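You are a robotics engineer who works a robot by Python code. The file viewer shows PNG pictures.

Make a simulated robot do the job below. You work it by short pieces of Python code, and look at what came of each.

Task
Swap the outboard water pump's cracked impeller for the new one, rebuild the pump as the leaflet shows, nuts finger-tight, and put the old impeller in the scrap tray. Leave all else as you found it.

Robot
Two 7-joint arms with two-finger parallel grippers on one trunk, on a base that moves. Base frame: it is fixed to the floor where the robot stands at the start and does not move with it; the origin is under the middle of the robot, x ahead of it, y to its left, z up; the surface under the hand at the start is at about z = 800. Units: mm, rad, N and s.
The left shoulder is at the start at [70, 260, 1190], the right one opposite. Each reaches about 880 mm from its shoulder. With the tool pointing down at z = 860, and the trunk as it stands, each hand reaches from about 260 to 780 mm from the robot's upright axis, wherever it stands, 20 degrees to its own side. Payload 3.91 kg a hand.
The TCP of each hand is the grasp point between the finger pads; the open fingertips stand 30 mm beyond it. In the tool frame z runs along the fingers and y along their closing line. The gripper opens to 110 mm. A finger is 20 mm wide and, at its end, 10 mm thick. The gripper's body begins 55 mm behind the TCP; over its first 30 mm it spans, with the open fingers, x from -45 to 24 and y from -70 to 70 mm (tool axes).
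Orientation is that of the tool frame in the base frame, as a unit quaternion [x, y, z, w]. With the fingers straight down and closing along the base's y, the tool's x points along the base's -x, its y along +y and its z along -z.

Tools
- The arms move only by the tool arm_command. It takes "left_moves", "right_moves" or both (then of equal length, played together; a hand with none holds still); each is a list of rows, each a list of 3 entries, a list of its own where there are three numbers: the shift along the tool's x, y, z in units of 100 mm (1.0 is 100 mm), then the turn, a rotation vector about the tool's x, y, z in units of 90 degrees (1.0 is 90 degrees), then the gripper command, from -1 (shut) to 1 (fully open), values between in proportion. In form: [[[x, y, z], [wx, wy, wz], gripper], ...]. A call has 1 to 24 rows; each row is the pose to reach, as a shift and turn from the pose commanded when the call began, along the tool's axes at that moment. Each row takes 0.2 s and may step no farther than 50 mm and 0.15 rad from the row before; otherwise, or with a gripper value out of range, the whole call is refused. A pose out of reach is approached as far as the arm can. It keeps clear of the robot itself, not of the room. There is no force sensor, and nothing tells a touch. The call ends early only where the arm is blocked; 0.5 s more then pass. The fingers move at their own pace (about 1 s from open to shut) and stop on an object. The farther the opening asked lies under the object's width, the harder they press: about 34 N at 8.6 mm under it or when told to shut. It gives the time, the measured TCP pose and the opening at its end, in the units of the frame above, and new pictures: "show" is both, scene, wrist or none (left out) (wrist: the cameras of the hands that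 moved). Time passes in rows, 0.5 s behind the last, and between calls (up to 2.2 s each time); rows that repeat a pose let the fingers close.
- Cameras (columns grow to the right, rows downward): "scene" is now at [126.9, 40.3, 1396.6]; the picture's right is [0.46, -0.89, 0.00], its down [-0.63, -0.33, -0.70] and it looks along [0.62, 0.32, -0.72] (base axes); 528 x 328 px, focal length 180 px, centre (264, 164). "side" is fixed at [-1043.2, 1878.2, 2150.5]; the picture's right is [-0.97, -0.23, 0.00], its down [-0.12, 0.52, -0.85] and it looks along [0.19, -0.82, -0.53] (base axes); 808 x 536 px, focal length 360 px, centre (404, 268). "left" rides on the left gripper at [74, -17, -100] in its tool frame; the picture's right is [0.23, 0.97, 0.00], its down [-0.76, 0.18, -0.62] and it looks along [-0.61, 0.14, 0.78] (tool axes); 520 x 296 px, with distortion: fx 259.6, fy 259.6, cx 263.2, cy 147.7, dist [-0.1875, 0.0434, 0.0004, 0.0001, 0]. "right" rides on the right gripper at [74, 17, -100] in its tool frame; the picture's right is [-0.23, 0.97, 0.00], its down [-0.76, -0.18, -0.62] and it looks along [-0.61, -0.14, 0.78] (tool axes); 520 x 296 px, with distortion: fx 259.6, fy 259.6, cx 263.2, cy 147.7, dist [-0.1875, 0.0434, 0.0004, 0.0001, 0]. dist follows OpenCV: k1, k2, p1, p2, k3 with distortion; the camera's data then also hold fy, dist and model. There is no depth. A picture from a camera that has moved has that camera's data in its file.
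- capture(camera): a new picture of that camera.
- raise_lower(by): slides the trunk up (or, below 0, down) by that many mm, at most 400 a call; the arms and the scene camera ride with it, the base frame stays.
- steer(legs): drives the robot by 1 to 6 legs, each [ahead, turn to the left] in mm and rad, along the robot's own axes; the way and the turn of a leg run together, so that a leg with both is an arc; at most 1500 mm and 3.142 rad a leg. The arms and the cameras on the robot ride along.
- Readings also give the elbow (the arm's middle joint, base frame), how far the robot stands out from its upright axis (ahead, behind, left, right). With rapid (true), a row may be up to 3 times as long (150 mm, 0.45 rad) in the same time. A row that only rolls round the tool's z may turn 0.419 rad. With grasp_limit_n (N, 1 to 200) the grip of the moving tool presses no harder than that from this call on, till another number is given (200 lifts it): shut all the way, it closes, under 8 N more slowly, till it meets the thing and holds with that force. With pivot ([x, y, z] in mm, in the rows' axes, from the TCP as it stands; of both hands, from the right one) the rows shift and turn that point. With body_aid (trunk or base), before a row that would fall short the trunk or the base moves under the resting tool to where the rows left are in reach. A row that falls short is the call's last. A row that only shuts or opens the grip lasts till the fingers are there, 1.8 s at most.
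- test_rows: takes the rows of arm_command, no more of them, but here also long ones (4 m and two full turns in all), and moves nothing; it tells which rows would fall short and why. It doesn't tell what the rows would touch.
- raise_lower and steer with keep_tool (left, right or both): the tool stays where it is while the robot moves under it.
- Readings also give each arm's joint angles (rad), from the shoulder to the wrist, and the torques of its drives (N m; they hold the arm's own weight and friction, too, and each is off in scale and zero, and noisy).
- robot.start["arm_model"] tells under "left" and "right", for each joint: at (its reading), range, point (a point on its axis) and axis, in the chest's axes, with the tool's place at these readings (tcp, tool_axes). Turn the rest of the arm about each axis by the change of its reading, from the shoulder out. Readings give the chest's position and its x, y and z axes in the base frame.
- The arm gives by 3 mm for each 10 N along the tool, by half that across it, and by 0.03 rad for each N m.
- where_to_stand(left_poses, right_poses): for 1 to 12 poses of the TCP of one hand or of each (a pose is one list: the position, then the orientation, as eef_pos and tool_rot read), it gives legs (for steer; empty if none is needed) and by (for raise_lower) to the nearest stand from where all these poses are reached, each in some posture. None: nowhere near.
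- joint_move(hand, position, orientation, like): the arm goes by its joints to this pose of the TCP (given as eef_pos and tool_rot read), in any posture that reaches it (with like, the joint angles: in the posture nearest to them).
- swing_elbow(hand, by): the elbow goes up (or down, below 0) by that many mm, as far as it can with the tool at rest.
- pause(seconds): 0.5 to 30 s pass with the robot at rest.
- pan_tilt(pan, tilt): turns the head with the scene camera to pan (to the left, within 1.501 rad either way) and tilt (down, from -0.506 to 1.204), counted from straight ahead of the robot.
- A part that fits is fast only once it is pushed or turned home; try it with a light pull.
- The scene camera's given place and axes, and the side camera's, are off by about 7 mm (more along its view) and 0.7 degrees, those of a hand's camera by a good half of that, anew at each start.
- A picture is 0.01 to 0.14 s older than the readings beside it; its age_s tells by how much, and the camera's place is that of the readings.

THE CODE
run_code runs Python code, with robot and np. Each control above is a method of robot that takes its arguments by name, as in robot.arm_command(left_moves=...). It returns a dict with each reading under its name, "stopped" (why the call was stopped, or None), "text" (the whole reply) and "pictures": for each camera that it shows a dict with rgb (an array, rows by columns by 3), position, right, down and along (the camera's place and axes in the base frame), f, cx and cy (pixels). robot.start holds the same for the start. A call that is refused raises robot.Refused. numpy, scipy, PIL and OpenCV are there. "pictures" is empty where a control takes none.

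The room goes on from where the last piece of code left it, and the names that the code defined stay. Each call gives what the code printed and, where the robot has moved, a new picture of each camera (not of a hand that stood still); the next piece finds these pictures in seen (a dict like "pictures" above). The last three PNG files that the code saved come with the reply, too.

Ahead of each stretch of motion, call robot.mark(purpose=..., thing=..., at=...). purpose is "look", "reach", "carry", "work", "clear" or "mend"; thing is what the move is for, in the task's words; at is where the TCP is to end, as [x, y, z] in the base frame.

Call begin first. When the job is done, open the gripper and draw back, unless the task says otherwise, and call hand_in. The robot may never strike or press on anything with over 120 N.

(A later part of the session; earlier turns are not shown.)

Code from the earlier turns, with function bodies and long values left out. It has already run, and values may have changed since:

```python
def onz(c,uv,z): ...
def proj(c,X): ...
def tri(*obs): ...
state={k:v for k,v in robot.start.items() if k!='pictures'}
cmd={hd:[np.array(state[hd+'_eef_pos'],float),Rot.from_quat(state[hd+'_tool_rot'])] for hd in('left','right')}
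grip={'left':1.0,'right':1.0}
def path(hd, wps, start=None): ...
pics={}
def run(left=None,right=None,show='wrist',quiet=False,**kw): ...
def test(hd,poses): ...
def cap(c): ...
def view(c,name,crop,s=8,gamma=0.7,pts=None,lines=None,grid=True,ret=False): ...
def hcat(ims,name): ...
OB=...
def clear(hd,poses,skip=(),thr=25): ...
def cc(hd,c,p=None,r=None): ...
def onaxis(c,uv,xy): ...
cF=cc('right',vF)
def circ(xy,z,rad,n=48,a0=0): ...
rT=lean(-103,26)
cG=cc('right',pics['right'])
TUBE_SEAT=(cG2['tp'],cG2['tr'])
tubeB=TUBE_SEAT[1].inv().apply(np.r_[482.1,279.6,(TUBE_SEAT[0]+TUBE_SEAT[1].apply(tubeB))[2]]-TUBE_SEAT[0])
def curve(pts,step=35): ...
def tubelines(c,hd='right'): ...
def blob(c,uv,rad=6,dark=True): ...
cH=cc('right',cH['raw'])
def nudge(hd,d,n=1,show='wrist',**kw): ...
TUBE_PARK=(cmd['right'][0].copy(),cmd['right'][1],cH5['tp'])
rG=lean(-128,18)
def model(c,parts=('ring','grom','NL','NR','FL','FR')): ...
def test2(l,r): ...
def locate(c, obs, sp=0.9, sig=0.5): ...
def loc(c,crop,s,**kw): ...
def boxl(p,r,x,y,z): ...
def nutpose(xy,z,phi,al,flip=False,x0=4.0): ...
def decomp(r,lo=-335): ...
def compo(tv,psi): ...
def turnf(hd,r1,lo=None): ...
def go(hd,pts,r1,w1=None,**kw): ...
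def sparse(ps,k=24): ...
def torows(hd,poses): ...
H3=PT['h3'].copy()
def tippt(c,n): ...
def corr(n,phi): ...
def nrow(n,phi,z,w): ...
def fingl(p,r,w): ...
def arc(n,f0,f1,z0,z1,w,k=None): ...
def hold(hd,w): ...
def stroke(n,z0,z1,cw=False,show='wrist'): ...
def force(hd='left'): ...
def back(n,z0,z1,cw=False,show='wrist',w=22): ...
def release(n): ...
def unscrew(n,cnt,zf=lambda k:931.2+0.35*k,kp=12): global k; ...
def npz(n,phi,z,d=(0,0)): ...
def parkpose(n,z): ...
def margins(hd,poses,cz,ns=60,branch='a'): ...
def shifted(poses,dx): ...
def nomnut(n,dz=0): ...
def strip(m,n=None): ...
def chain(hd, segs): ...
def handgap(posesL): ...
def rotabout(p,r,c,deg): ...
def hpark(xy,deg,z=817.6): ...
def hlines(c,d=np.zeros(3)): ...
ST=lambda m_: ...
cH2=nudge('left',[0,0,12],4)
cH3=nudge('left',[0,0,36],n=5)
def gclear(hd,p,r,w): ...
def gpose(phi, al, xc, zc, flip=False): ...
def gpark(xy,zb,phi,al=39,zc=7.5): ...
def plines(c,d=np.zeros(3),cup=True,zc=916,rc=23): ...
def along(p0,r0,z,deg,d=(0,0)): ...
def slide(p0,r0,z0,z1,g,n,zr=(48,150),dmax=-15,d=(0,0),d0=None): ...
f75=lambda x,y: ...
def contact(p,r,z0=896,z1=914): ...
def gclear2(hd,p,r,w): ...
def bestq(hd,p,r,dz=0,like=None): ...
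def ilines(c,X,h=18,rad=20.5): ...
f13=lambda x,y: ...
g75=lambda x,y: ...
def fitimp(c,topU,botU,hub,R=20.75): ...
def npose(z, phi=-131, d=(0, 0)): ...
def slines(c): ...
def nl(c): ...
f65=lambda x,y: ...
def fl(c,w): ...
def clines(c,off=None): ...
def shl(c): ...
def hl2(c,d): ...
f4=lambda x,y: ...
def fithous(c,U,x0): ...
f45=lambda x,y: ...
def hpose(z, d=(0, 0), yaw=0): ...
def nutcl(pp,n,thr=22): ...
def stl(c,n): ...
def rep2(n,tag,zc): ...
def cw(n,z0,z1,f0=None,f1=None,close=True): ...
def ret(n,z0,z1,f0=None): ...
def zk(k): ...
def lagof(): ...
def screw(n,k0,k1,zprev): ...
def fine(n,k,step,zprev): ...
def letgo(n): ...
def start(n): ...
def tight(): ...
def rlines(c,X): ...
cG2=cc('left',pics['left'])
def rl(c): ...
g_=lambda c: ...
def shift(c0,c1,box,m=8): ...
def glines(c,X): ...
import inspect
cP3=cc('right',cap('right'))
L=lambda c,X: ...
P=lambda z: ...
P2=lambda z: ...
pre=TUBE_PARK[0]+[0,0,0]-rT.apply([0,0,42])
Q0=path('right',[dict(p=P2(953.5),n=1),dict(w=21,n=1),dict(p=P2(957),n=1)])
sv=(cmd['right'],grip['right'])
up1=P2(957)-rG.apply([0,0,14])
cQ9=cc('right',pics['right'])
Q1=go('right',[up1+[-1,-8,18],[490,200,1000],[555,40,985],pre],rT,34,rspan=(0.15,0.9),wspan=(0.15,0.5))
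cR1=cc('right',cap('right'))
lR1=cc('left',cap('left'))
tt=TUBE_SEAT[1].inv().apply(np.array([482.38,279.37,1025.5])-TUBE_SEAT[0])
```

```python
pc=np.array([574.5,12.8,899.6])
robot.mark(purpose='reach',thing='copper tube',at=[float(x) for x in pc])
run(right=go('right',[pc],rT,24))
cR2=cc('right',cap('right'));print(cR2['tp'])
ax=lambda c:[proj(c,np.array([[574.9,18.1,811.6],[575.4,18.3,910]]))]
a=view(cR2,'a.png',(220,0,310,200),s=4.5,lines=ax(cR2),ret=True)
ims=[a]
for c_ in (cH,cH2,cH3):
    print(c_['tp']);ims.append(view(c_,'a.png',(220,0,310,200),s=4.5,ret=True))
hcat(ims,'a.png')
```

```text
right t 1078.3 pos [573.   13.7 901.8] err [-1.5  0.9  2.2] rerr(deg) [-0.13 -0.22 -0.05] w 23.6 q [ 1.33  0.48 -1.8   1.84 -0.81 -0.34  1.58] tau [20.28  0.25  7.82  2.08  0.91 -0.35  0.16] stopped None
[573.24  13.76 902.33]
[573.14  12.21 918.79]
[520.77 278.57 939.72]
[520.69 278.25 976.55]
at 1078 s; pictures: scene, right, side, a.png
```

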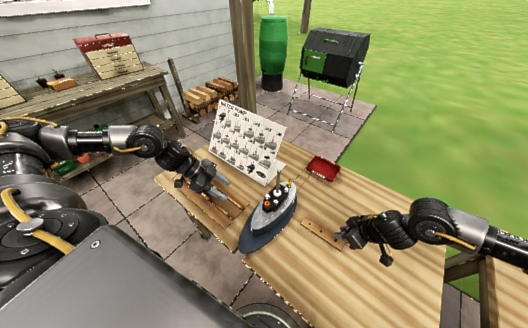

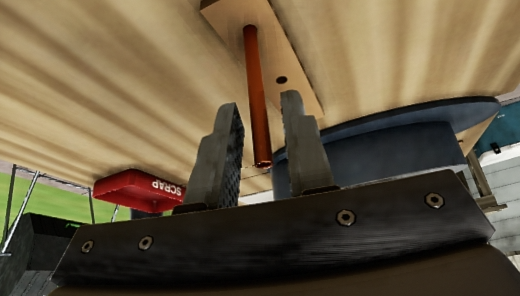

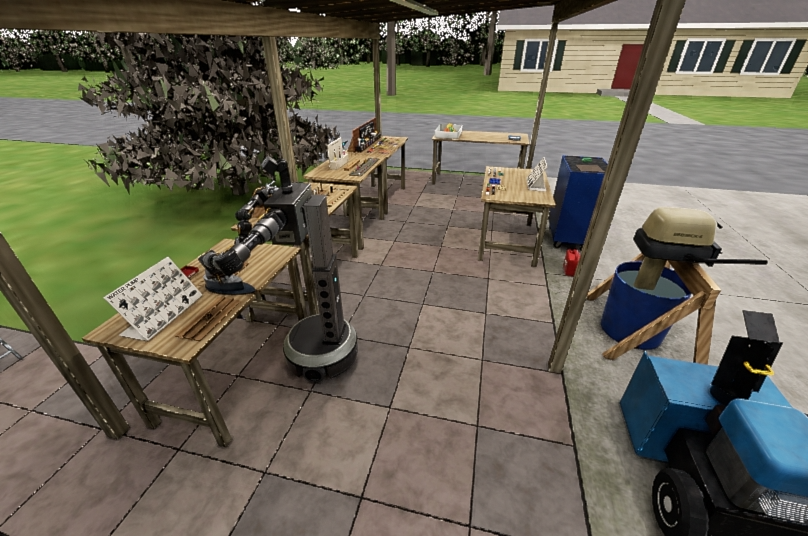

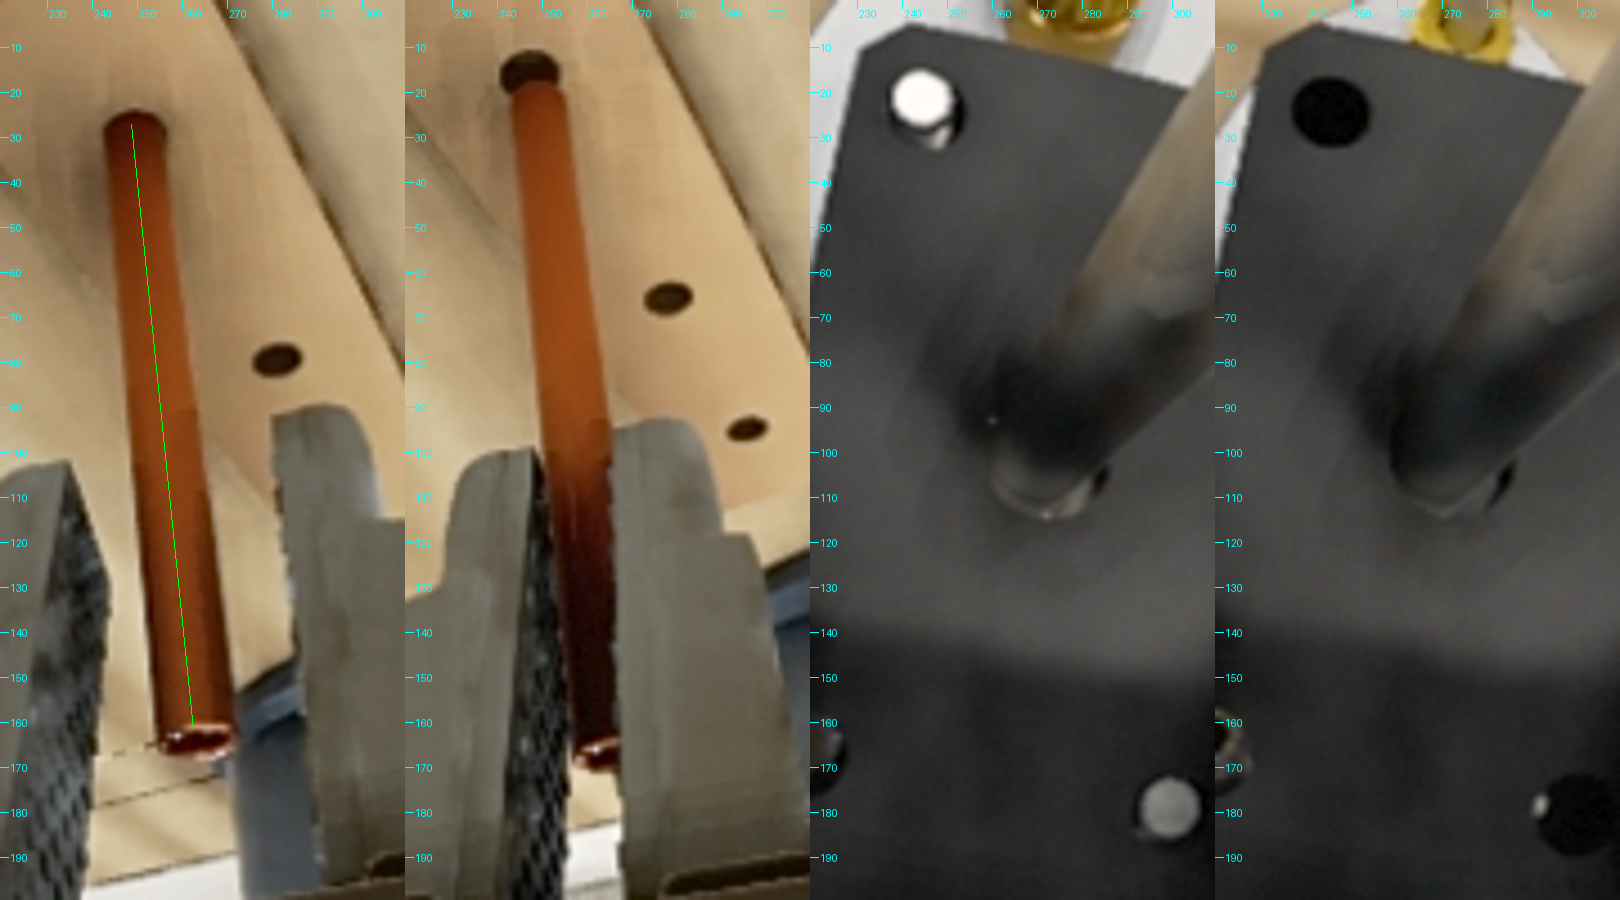

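```python
run(right=path('right',[dict(p=cmd['right'][0]+[0.6,-0.1,0],w=16,n=1),dict(w=0,n=1)]))
cR3=cc('right',cap('right'));print(cR3['tp'])
hcat([view(c_,'a.png',(220,0,310,200),s=4.5,ret=True) for c_ in (cR3,cH)],'a.png')
p0=cmd['right'][0];hovT=np.array([481.0,273.2,1046.5])
QT=go('right',[p0+[0,0,50],[550,90,1025],[490,215,1062],hovT+[0,-10,10],hovT],rT)
print(len(QT),clear('right',QT,skip=('gromP','tube')));print(test('right',QT))
for p,r,g in QT:
    B=p+r.apply(tubeB)+[0,0,-2]
    print(p.round(0),B.round(0),[round(float(OB[k](B[None]).min()),1) for k in('unit','hous','nNR')])
```

```text
right t 1079.3 pos [574.   12.6 902.1] err [-1.1 -0.1  2.5] rerr(deg) [-0.28 -0.2  -0.05] w 8.6 q [ 1.33  0.48 -1.8   1.83 -0.82 -0.34  1.58] tau [20.41 -0.4   7.57  1.39  0.98 -0.32  0.18] stopped None
[574.19  13.1  902.06]
12 {}
every row is in reach
[575.  13. 916.] [577.  19. 816.] [198.6, 238.3, 264.2]
[574.  17. 944.] [575.  24. 844.] [193.8, 227.8, 249.3]
[568.  36. 971.] [569.  43. 871.] [175.4, 206.6, 222.9]
[560.  59. 995.] [561.  66. 894.] [153.4, 183.3, 194.3]
[ 551.   84. 1015.] [552.  91. 914.] [132.6, 157.9, 165.2]
[ 539.  112. 1030.] [540. 119. 929.] [112.6, 130.2, 135.1]
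[ 525.  141. 1040.] [527. 148. 940.] [94.8, 102.0, 104.1]
[ 511.  171. 1049.] [513. 177. 948.] [83.0, 75.1, 74.5]
[ 498.  201. 1056.] [499. 207. 956.] [80.7, 51.4, 48.8]
[ 487.  232. 1060.] [488. 239. 959.] [83.4, 34.9, 31.6]
[ 482.  259. 1056.] [483. 266. 955.] [79.4, 29.4, 27.1]
[ 481.  273. 1046.] [482. 280. 946.] [70.2, 20.2, 27.8]
at 1079 s; pictures: scene, right, side, a.png
```

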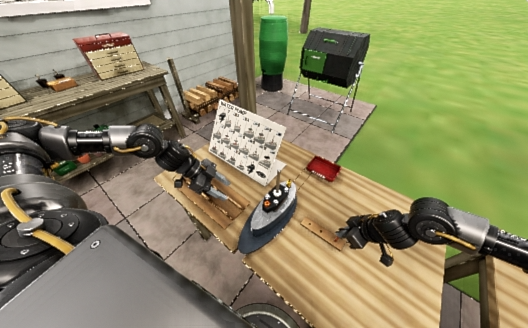

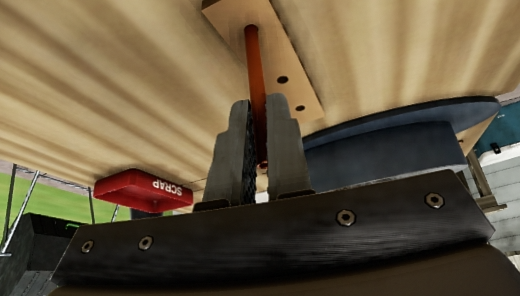

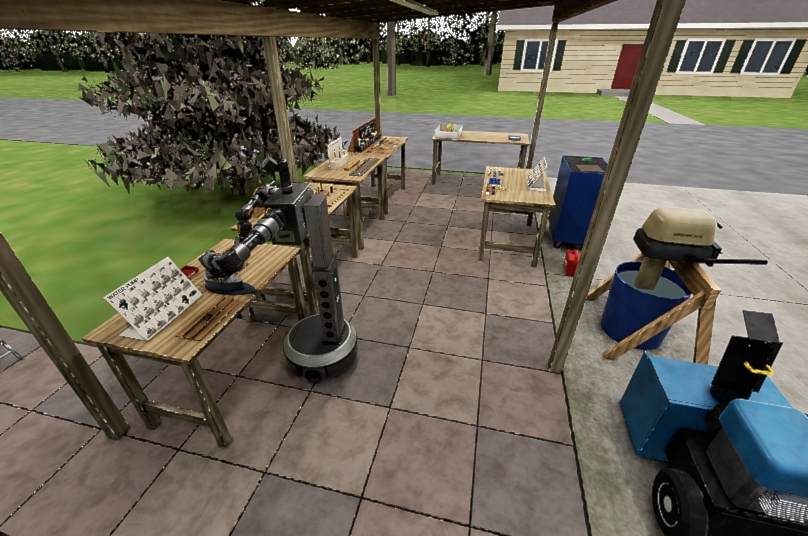

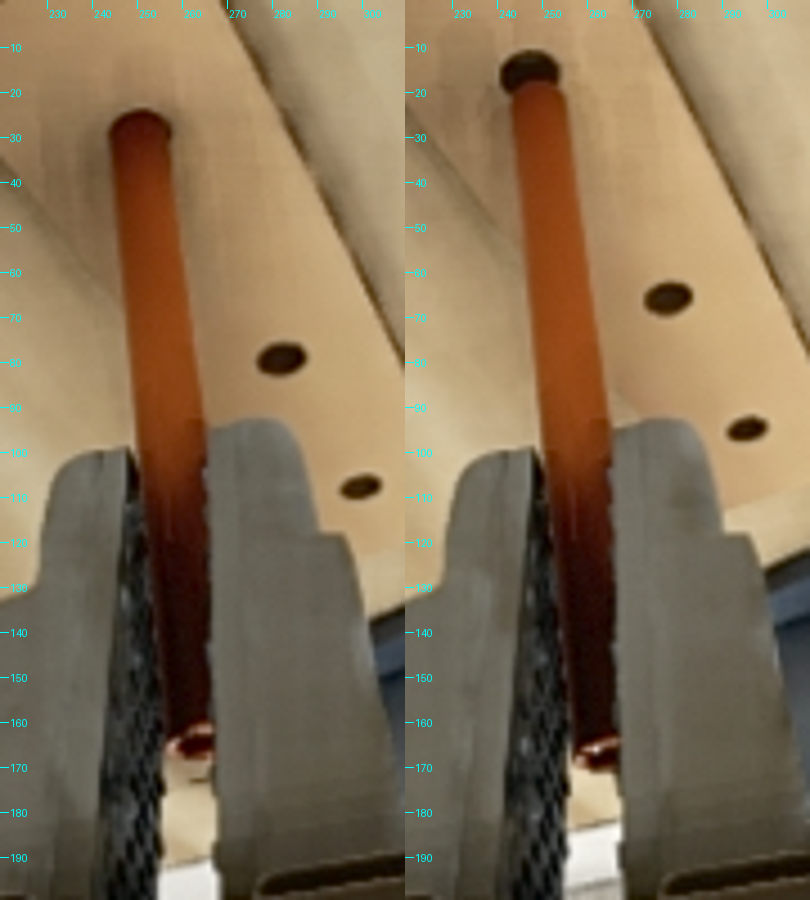

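```python
QT=go('right',[p0+[0,0,68],[550,90,1030],[490,215,1062],hovT+[0,-10,10],hovT],rT)
robot.mark(purpose='carry',thing='copper tube',at=[float(x) for x in hovT])
run(right=QT)
cR4=cc('right',cap('right'));lR4=cc('left',cap('left'));print(cR4['tp'])
a=view(cR4,'a.png',(225,0,280,60),s=13,gamma=0.6,ret=True)
b_=view(lR4,'b.png',(200,105,255,170),s=12,gamma=0.7,ret=True)
hcat([a,b_],'a.png');view(lR4,'b.png',(160,90,300,230),s=6)
```

```text
right t 1082.2 pos [ 480.1  274.6 1048.2] err [-0.9  1.4  1.7] rerr(deg) [-0.13 -0.22 -0.05] w 8.6 q [ 1.61 -0.23 -1.65  1.55 -1.11 -0.22  2.14] tau [19.87  0.33  8.91 -0.04  0.94 -0.59  0.19] stopped None
[ 480.05  274.45 1049.19]
at 1082 s; pictures: scene, right, side, a.png, b.png
```

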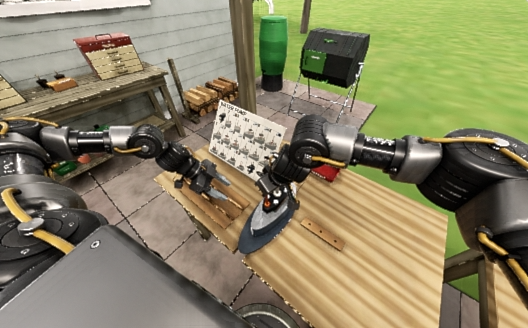

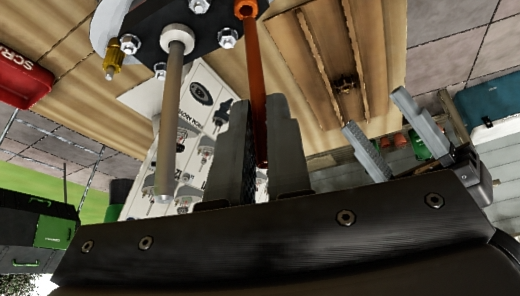

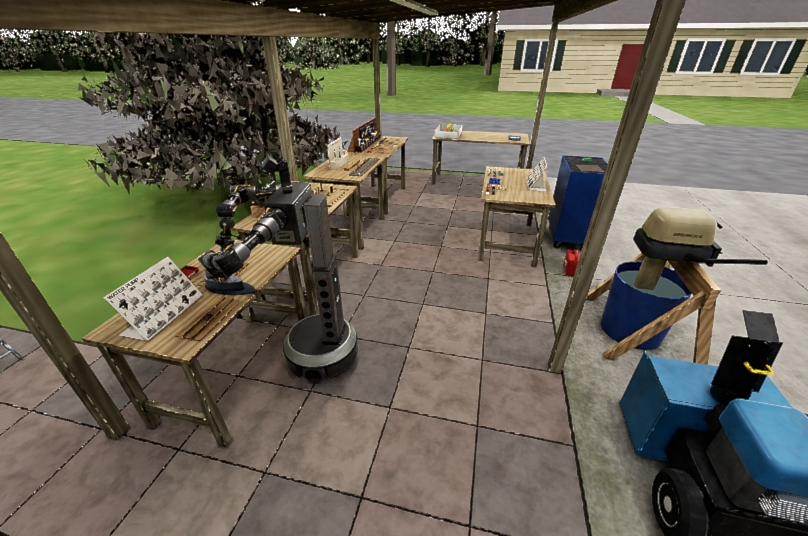

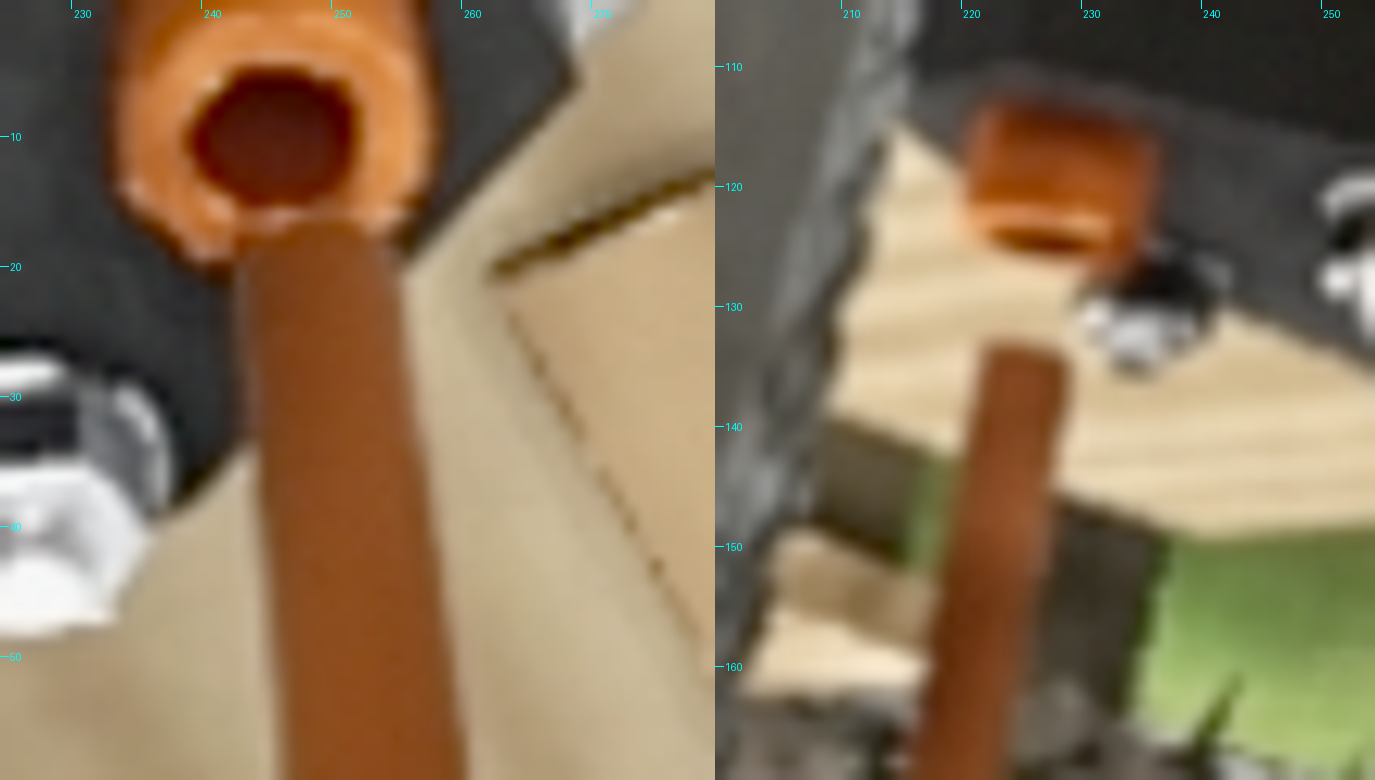

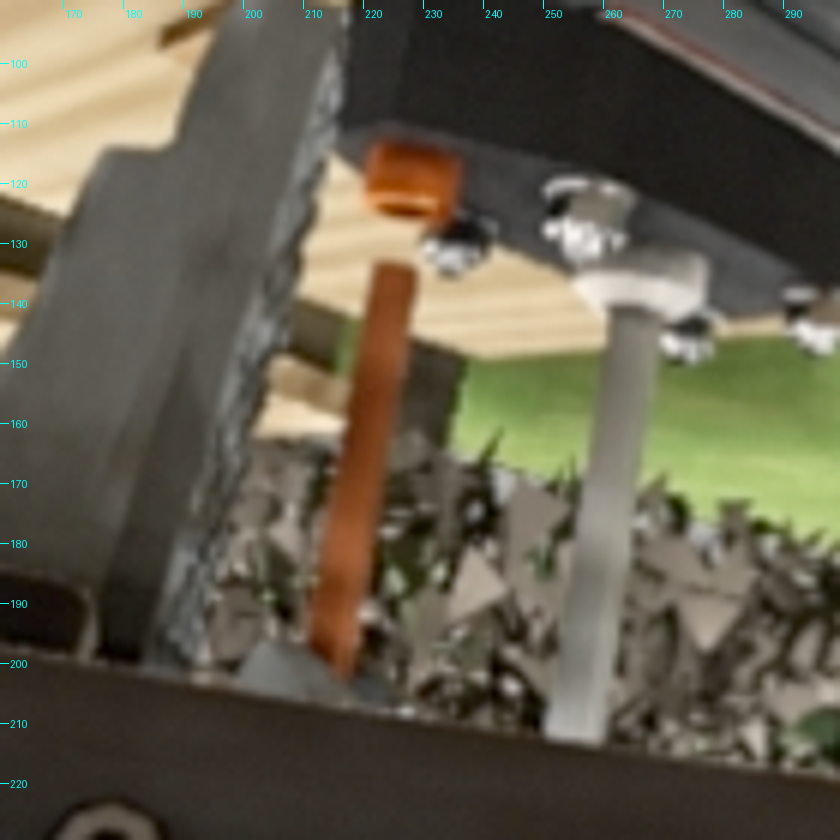

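```python
Gt,e=tri((cR4,(245.6,10.2)),(lR4,(226.7,124.4)));B,e2=tri((cR4,(249.1,21.2)),(lR4,(225.5,133.9)));print(Gt,e,B,e2,B-Gt)
def redc(c,v,u0,u1):
    a=np.asarray(c['rgb']).astype(float)[v-1:v+2,u0:u1].mean(0);m=(a[:,0]-a[:,1])/(a.sum(1)+30);m=np.clip(m-np.percentile(m,20),0,None);m=np.where(m>0.4*m.max(),m,0)
    return (m*np.arange(u0,u1)).sum()/m.sum()
for v in (138,150,165,180,195):
    u=redc(lR4,v,205,233);z=None
    # height on the vertical through B
    zs=np.linspace(B[2],B[2]+100,400);pp=np.array([proj(lR4,np.array([[B[0],B[1],z]])) for z in zs]).reshape(-1,2);k=np.argmin(abs(pp[:,1]-v));print('L',v,round(u,2),pp[k].round(2),round(zs[k]-B[2],1))
for v in (26,45,65,85):
    u=redc(cR4,v,238,268)
    zs=np.linspace(B[2],B[2]+100,400);pp=np.array([proj(cR4,np.array([[B[0],B[1],z]])) for z in zs]).reshape(-1,2);k=np.argmin(abs(pp[:,1]-v));print('R',v,round(u,2),pp[k].round(2),round(zs[k]-B[2],1))
Lr=lambda c,X,r:[proj(c,circ(X,X[2],r))]
a=view(cR4,'a.png',(225,0,280,50),s=14,gamma=0.6,lines=Lr(cR4,Gt,4.6)+Lr(cR4,Gt,8.2)+Lr(cR4,B,4.1),ret=True)
b_=view(lR4,'b.png',(210,108,245,148),s=17,gamma=0.7,lines=Lr(lR4,Gt,4.6)+Lr(lR4,Gt,8.2)+Lr(lR4,B,4.1),ret=True)
hcat([a,b_],'a.png')
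```

```text
[482.27 278.6  937.85] [0.38, 0.38] [481.45 280.63 949.41] [0.23, 0.23] [-0.82  2.03 11.56]
L 138 225.0 [224.94 137.94] 4.5
L 150 222.89 [222.74 150.05] 18.3
L 165 220.23 [220.08 164.9 ] 34.8
L 180 217.66 [217.43 180.06] 51.4
L 195 215.56 [214.86 195.  ] 67.4
R 26 249.45 [249.84  25.99] 5.8
R 45 252.0 [252.01  44.91] 25.3
R 65 254.28 [254.3   64.97] 43.4
R 85 256.23 [256.58  84.88] 59.1
at 1082 s; pictures: a.png
```

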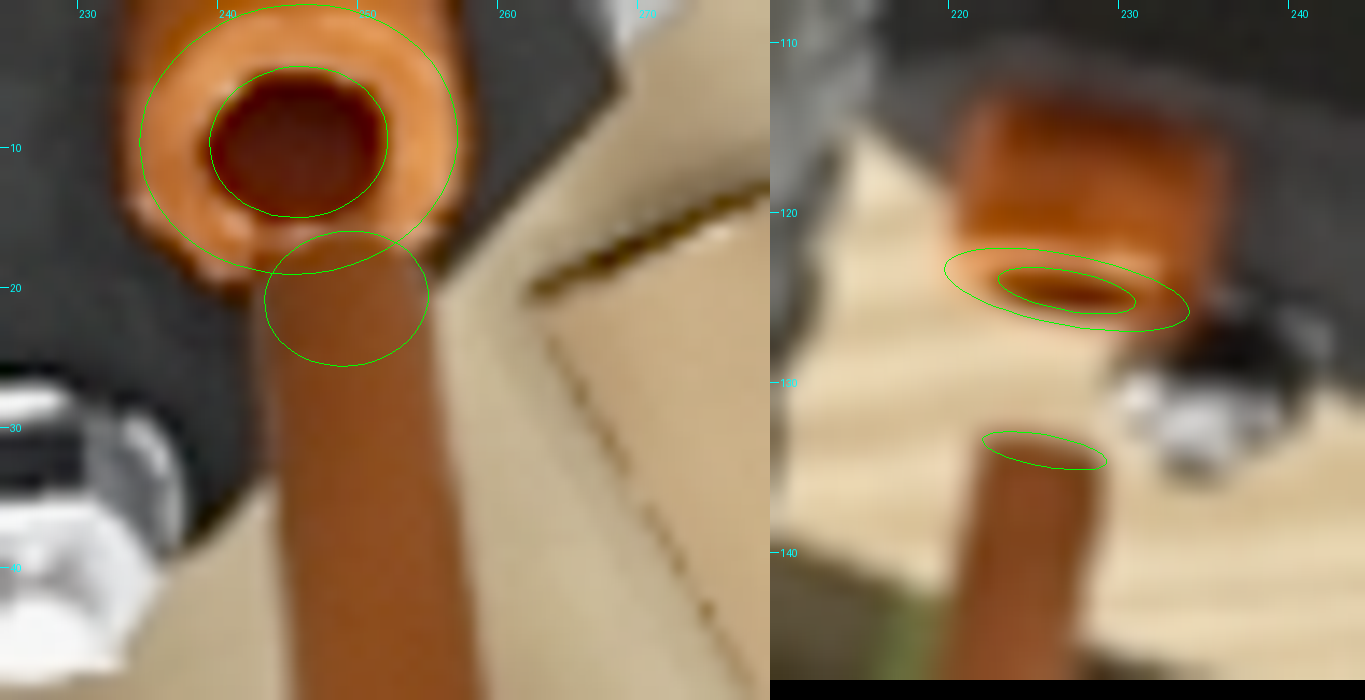

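```python
robot.mark(purpose='carry',thing='copper tube',at=[float(x) for x in cmd['right'][0]+[0.8,-1.6,-8.5]])
nudge('right',[0.8,-1.6,-8.5],n=2)
cR5=cc('right',cap('right'));lR5=cc('left',cap('left'));print(cR5['tp'])
a=view(cR5,'a.png',(225,0,280,50),s=14,gamma=0.6,ret=True)
b_=view(lR5,'b.png',(210,108,245,148),s=17,gamma=0.7,ret=True)
hcat([a,b_],'a.png');print(shift(cR4,cR5,(205,25,236,50),m=14),shift(lR4,lR5,(245,112,300,150)))
```

```text
right t 1083.0 pos [ 482.   273.2 1038.9] err [0.2 1.6 0.9] rerr(deg) [-0.13 -0.22 -0.05] w 8.6 q [ 1.59 -0.23 -1.67  1.55 -1.09 -0.23  2.13] tau [20.01 -0.6   8.2  -0.57  0.84 -0.61  0.2 ] stopped None
[ 481.29  273.05 1039.74]
(array([1.75, 9.  ]), 0.97) (array([-0.25,  0.  ]), 0.98)
at 1083 s; pictures: scene, right, side, a.png
```

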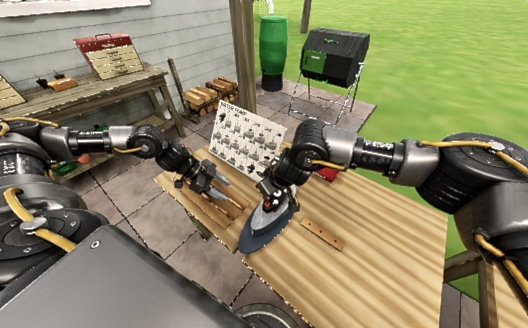

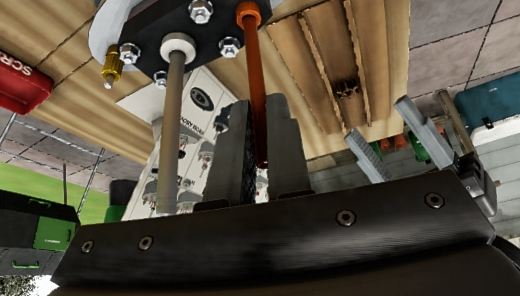

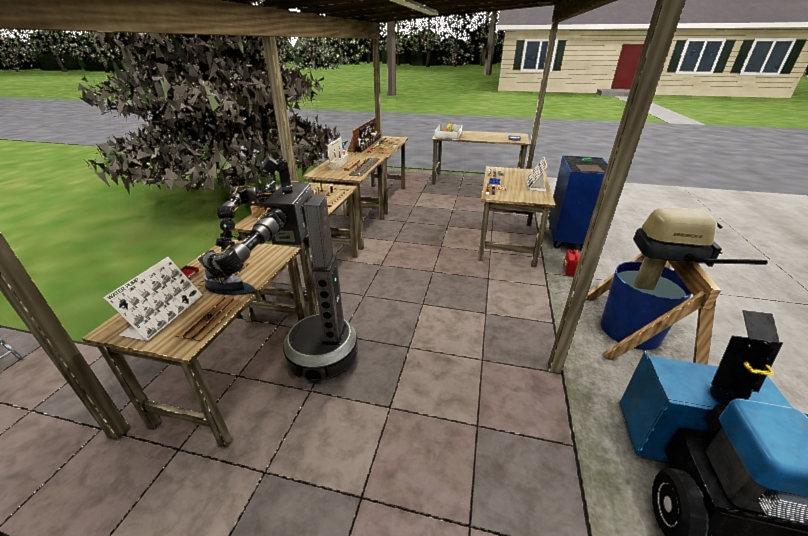

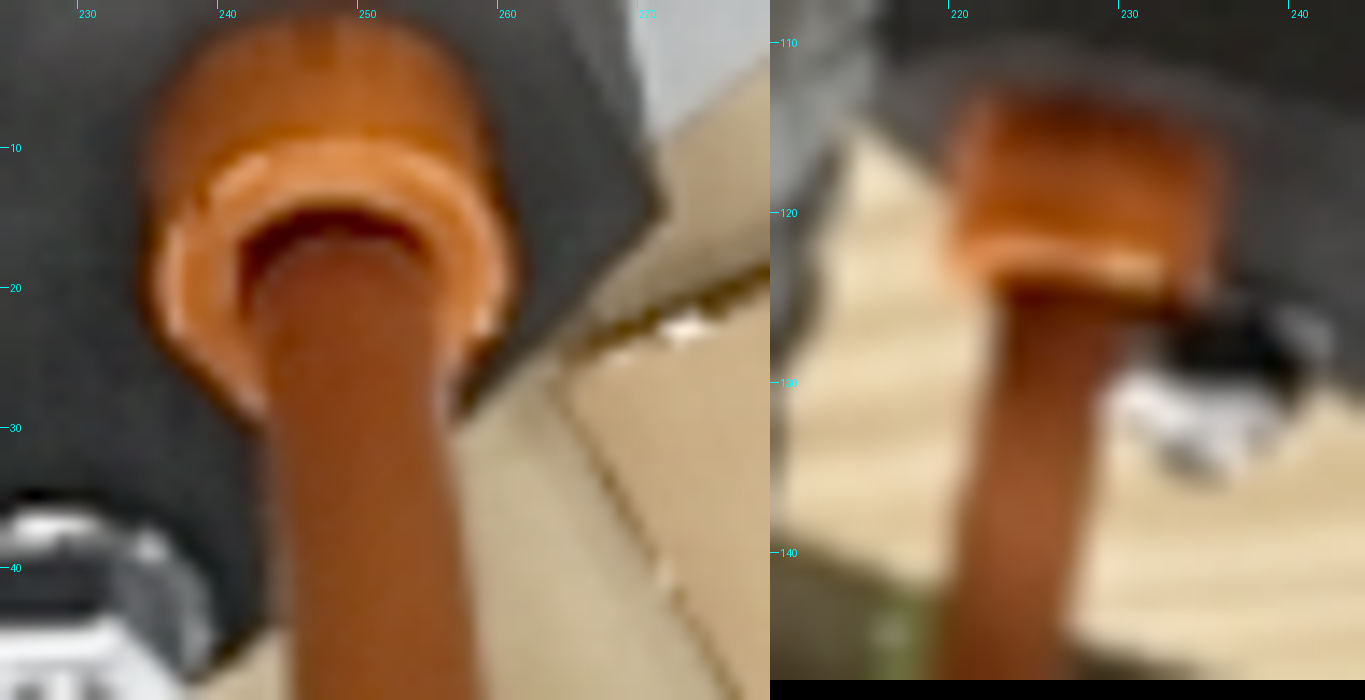

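```python
robot.mark(purpose='work',thing='copper tube',at=[482.0,271.5,1015.0])
nudge('right',[0.3,-0.1,-7],n=3)
cR6=cc('right',cap('right'));lR6=cc('left',cap('left'));print(cR6['tp'])
a=view(cR6,'a.png',(225,0,280,50),s=14,gamma=0.6,ret=True)
b_=view(lR6,'b.png',(210,108,245,148),s=17,gamma=0.7,ret=True)
hcat([a,b_],'a.png');print(shift(cR5,cR6,(205,35,236,60),m=14),shift(cR5,cR6,(252,155,272,175)))
```

```text
right t 1084.0 pos [ 480.8  273.5 1034. ] err [-1.3  2.   3. ] rerr(deg) [-0.13 -0.22 -0.05] w 8.6 q [ 1.58 -0.23 -1.68  1.54 -1.08 -0.24  2.12] tau [20.05 -0.69  8.34 -0.7   0.84 -0.6   0.28] stopped None
[ 480.65  274.01 1034.38]
(array([0.75, 4.25]), 0.97) (array([ 0.25, -0.25]), 0.94)
at 1084 s; pictures: scene, right, side, a.png
```

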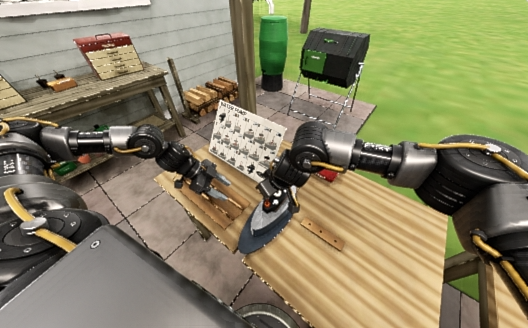

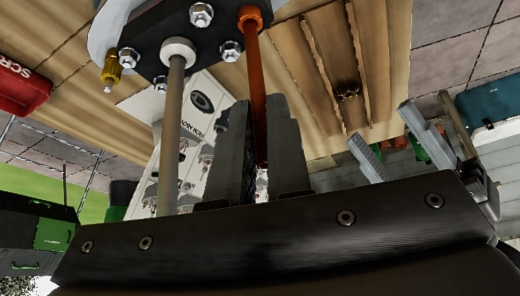

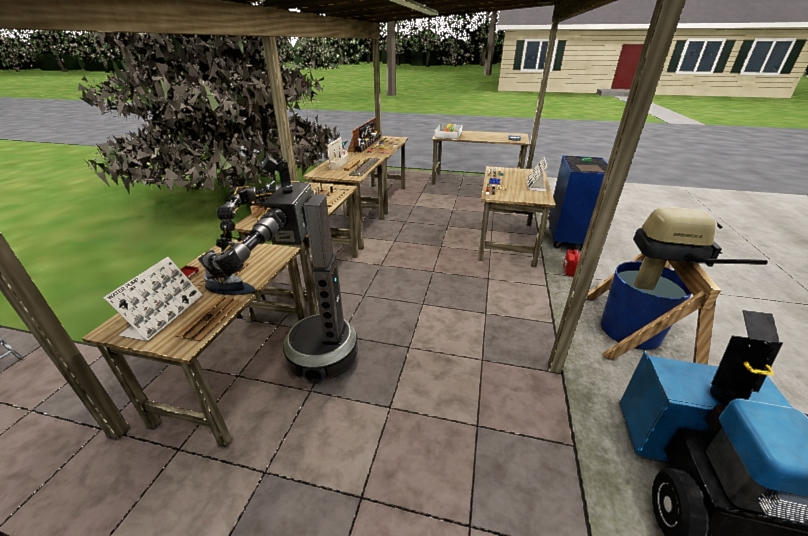

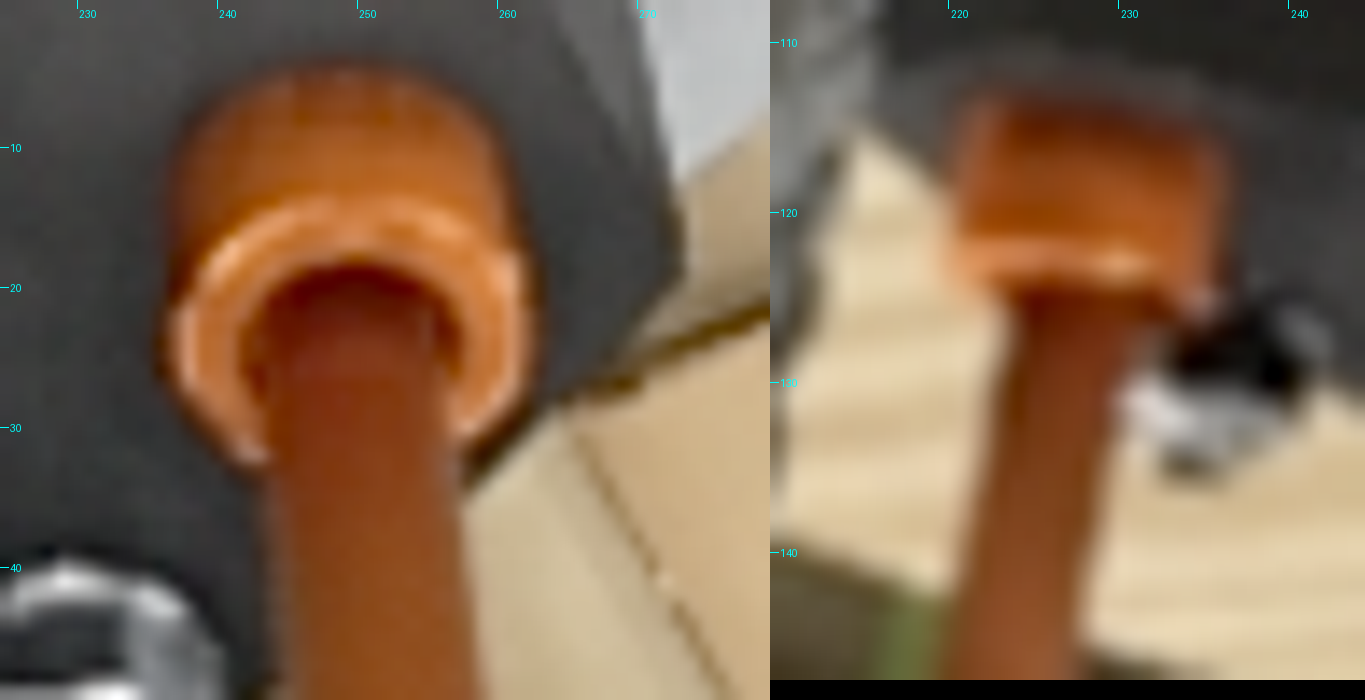

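```python
c0=cmd['right'][0].copy()
run(right=path('right',[dict(p=[c0[0],c0[1],1017],n=3),dict(p=[c0[0],c0[1],1010.5],n=2)]))
cR7=cc('right',cap('right'));lR7=cc('left',cap('left'));print(cR7['tp'])
print([(k,globals()[k]['tp'].round(1)) for k in('cF','cG','cG2','cG3')])
hcat([view(c_,'a.png',(215,0,300,185),s=5,gamma=0.6,ret=True) for c_ in (cR7,cF,cG,cG2)],'a.png')
```

```text
right t 1085.3 pos [ 480.3  272.8 1018.2] err [-1.8  1.3  7.7] rerr(deg) [ 0.13 -0.33 -0.08] w 8.6 q [ 1.56 -0.22 -1.71  1.54 -1.04 -0.26  2.11] tau [16.12 -1.15  4.57  0.38 -0.29  0.07  0.35] stopped None
[ 480.55  272.18 1017.97]
[('cF', array([ 500.9,  185.8, 1020.6])), ('cG', array([ 480.8,  272.9, 1016.6])), ('cG2', array([571.2, 456.2, 828.7])), ('cG3', array([571. , 456. , 828.7]))]
at 1085 s; pictures: scene, right, side, a.png
```

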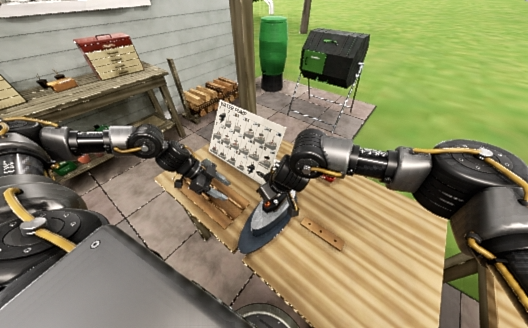

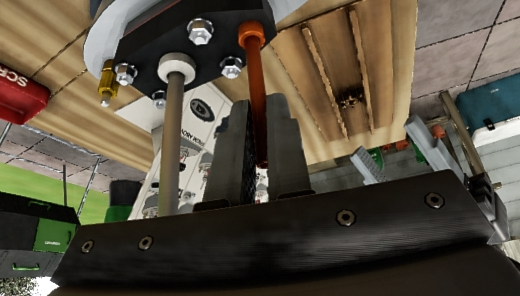

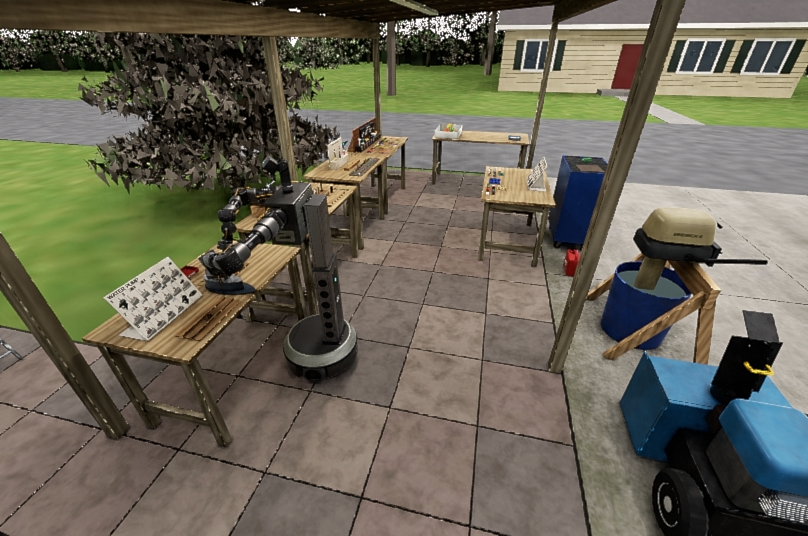

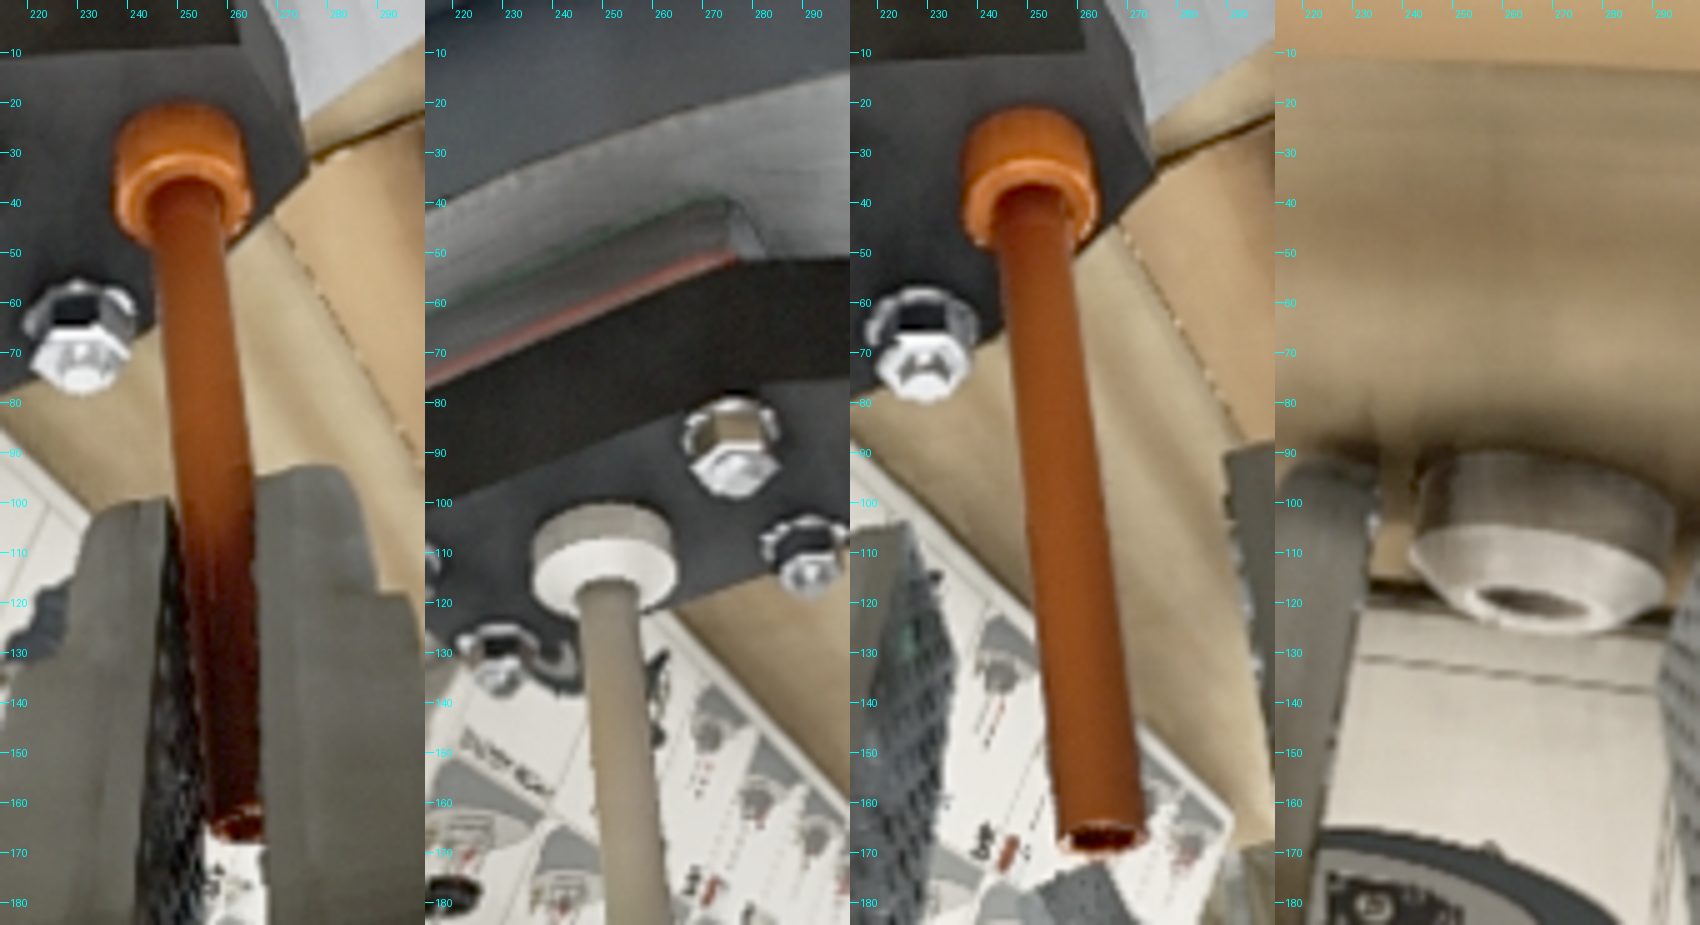

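```python
run(right=path('right',[dict(p=[c0[0],c0[1],1015],n=1),dict(p=[c0[0],c0[1],1017.6],n=1)]))
cR8=cc('right',cap('right'));print(shift(cR7,cR8,(215,52,243,82)),shift(cR7,cR8,(236,16,266,40)),shift(cR7,cR8,(252,155,272,175)))
```

```text
right t 1086.1 pos [ 480.2  272.2 1017.9] err [-1.9  0.7  0.3] rerr(deg) [-0.18 -0.16  0.04] w 8.6 q [ 1.57 -0.23 -1.71  1.54 -1.05 -0.25  2.12] tau [20.66 -1.51  9.29 -0.17  0.73 -0.49  0.18] stopped None
(array([-0.75,  0.  ]), 0.94) (array([ 0.  , -0.75]), 0.92) (array([0., 0.]), 0.99)
at 1086 s; pictures: scene, side
```

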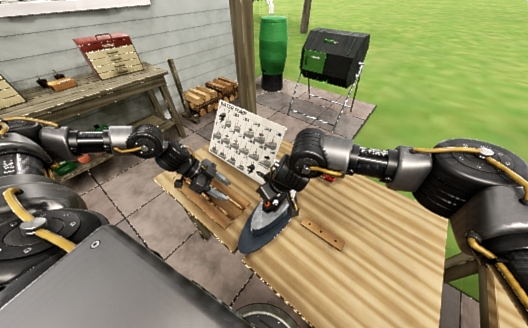

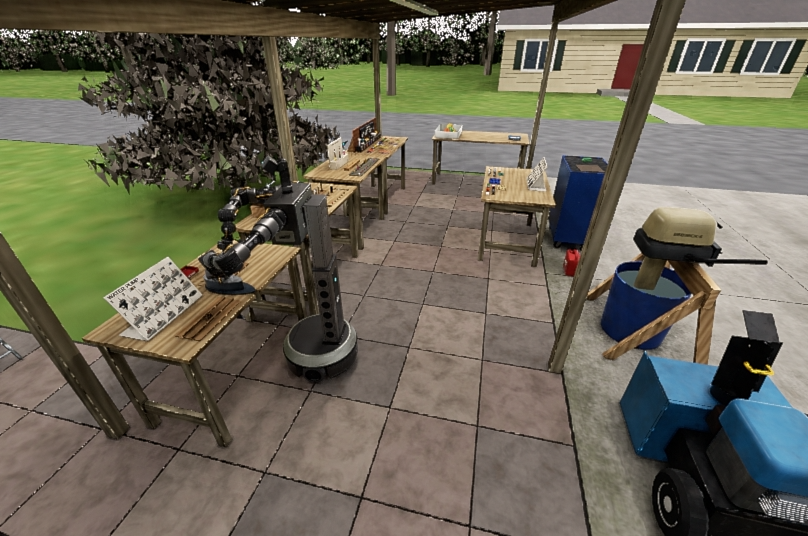

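```python
fs=[k for k,v in globals().items() if inspect.isfunction(v)];print(fs)
print(state['text'])
view(cP3,'a.png',(35,125,155,210),s=8);view(cR2,'b.png',(85,155,205,225),s=8)
sc=cap('scene');view(sc,'c.png',(295,145,350,192),s=16)
```

```text
['save', 'P', 'camR', 'Kd', 'ray', 'onz', 'proj', 'tri', 'L', 'sc', 'h', 'sd', 'ori', 'gw', 'torows', 'seg', 'path', 'upd', 'meas', 'rep', 'run', 'test', 'cap', 'vcam', 'campose', 'leafpose', 'rect', 'chest', 'fk', 'ik', 'up', 'ony', 'A', 'lean', 'scan', 'rodr', 'fkb', 'ikb', 'reachmap', 'window', 'leanf', 'okposes', 'npose', 'details', 'sols', 'branchmap', 'f', 'at_tool', 'hdir', 'view', 'hcat', 'toolcam', 'padl', 'boxpts', 'dcyl', 'dbox', 'dleaf', 'clear', 'least_squares', 'px', 'toolpose', 'fproj', 'BA', 'cc', 'onaxis', 'circ', 'model', 'tcam', 'setgrip', 'curve', 'flow', 'tubelines', 'blob', 'nudge', 'test2', 'locate', 'loc', 'boxl', 'nutpose', 'fl', 'decomp', 'compo', 'turnf', 'go', 'npz', 'sparse', 'tippt', 'corr', 'nrow', 'fingl', 'arc', 'hold', 'stroke', 'force', 'back', 'unscrew', 'parkpose', 'release', 'strip', 'margins', 'shifted', 'mm', 'nomnut', 'chain', 'handgap', 'g_', 'rotabout', 'hpark', 'hlines', 'ST', 'gclear', 'gpose', 'gpark', 'plines', 'along', 'slide', 'f75', 'gclear2', 'contact', 'bestq', 'ilines', 'f13', 'g75', 'fitimp', 'slines', 'nl', 'f65', 'clines', 'shl', 'hl2', 'f4', 'fithous', 'f45', 'hpose', 'nutcl', 'stl', 'rep2', 'cw', 'ret', 'zk', 'lagof', 'screw', 'tight', 'fine', 'letgo', 'start', 'rlines', 'rl', 'shift', 'glines', 'P2', 'ax', 'redc', 'Lr']
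t: 1086.1
left_eef_pos: [405.5, 426.5, 993.6]
left_tool_rot: [0.434, 0.837, -0.153, 0.297]
left_grip_width: 54.7
left_joint angles: [1.105, 1.454, -1.456, 2.169, -0.702, 0.082, 1.07]
left_joint torques: [8.32, 7.06, 7.47, 0.96, 1.46, 0.57, -0.08]
left_elbow: [99.0, 654.7, 1269.0]
right_eef_pos: [480.2, 272.2, 1017.9]
right_tool_rot: [-0.607, 0.762, 0.138, 0.176]
right_grip_width: 8.6
right_joint angles: [1.566, -0.225, -1.71, 1.539, -1.052, -0.251, 2.117]
right_joint torques: [20.66, -1.51, 9.29, -0.17, 0.73, -0.49, 0.18]
right_elbow: [527.5, -59.9, 1293.1]
right joints allow a turn about the tool's z of: [1.047, -2.967]
trunk travel left (down, up): [-810.0, 130.0]
robot x, y, heading: [77.7, 4.0, 0.176]
stands out: [496.0, 284.0, 703.0, 328.0]
chest position: [74.7, 7.2, 1299.6]
chest axes: [[0.9846, 0.1751, -0.0001], [-0.1751, 0.9846, -0.0003], [0.0001, 0.0003, 1.0]]
head pan, tilt: [0.48, 0.798]
at 1086 s; pictures: a.png, b.png, c.png
```

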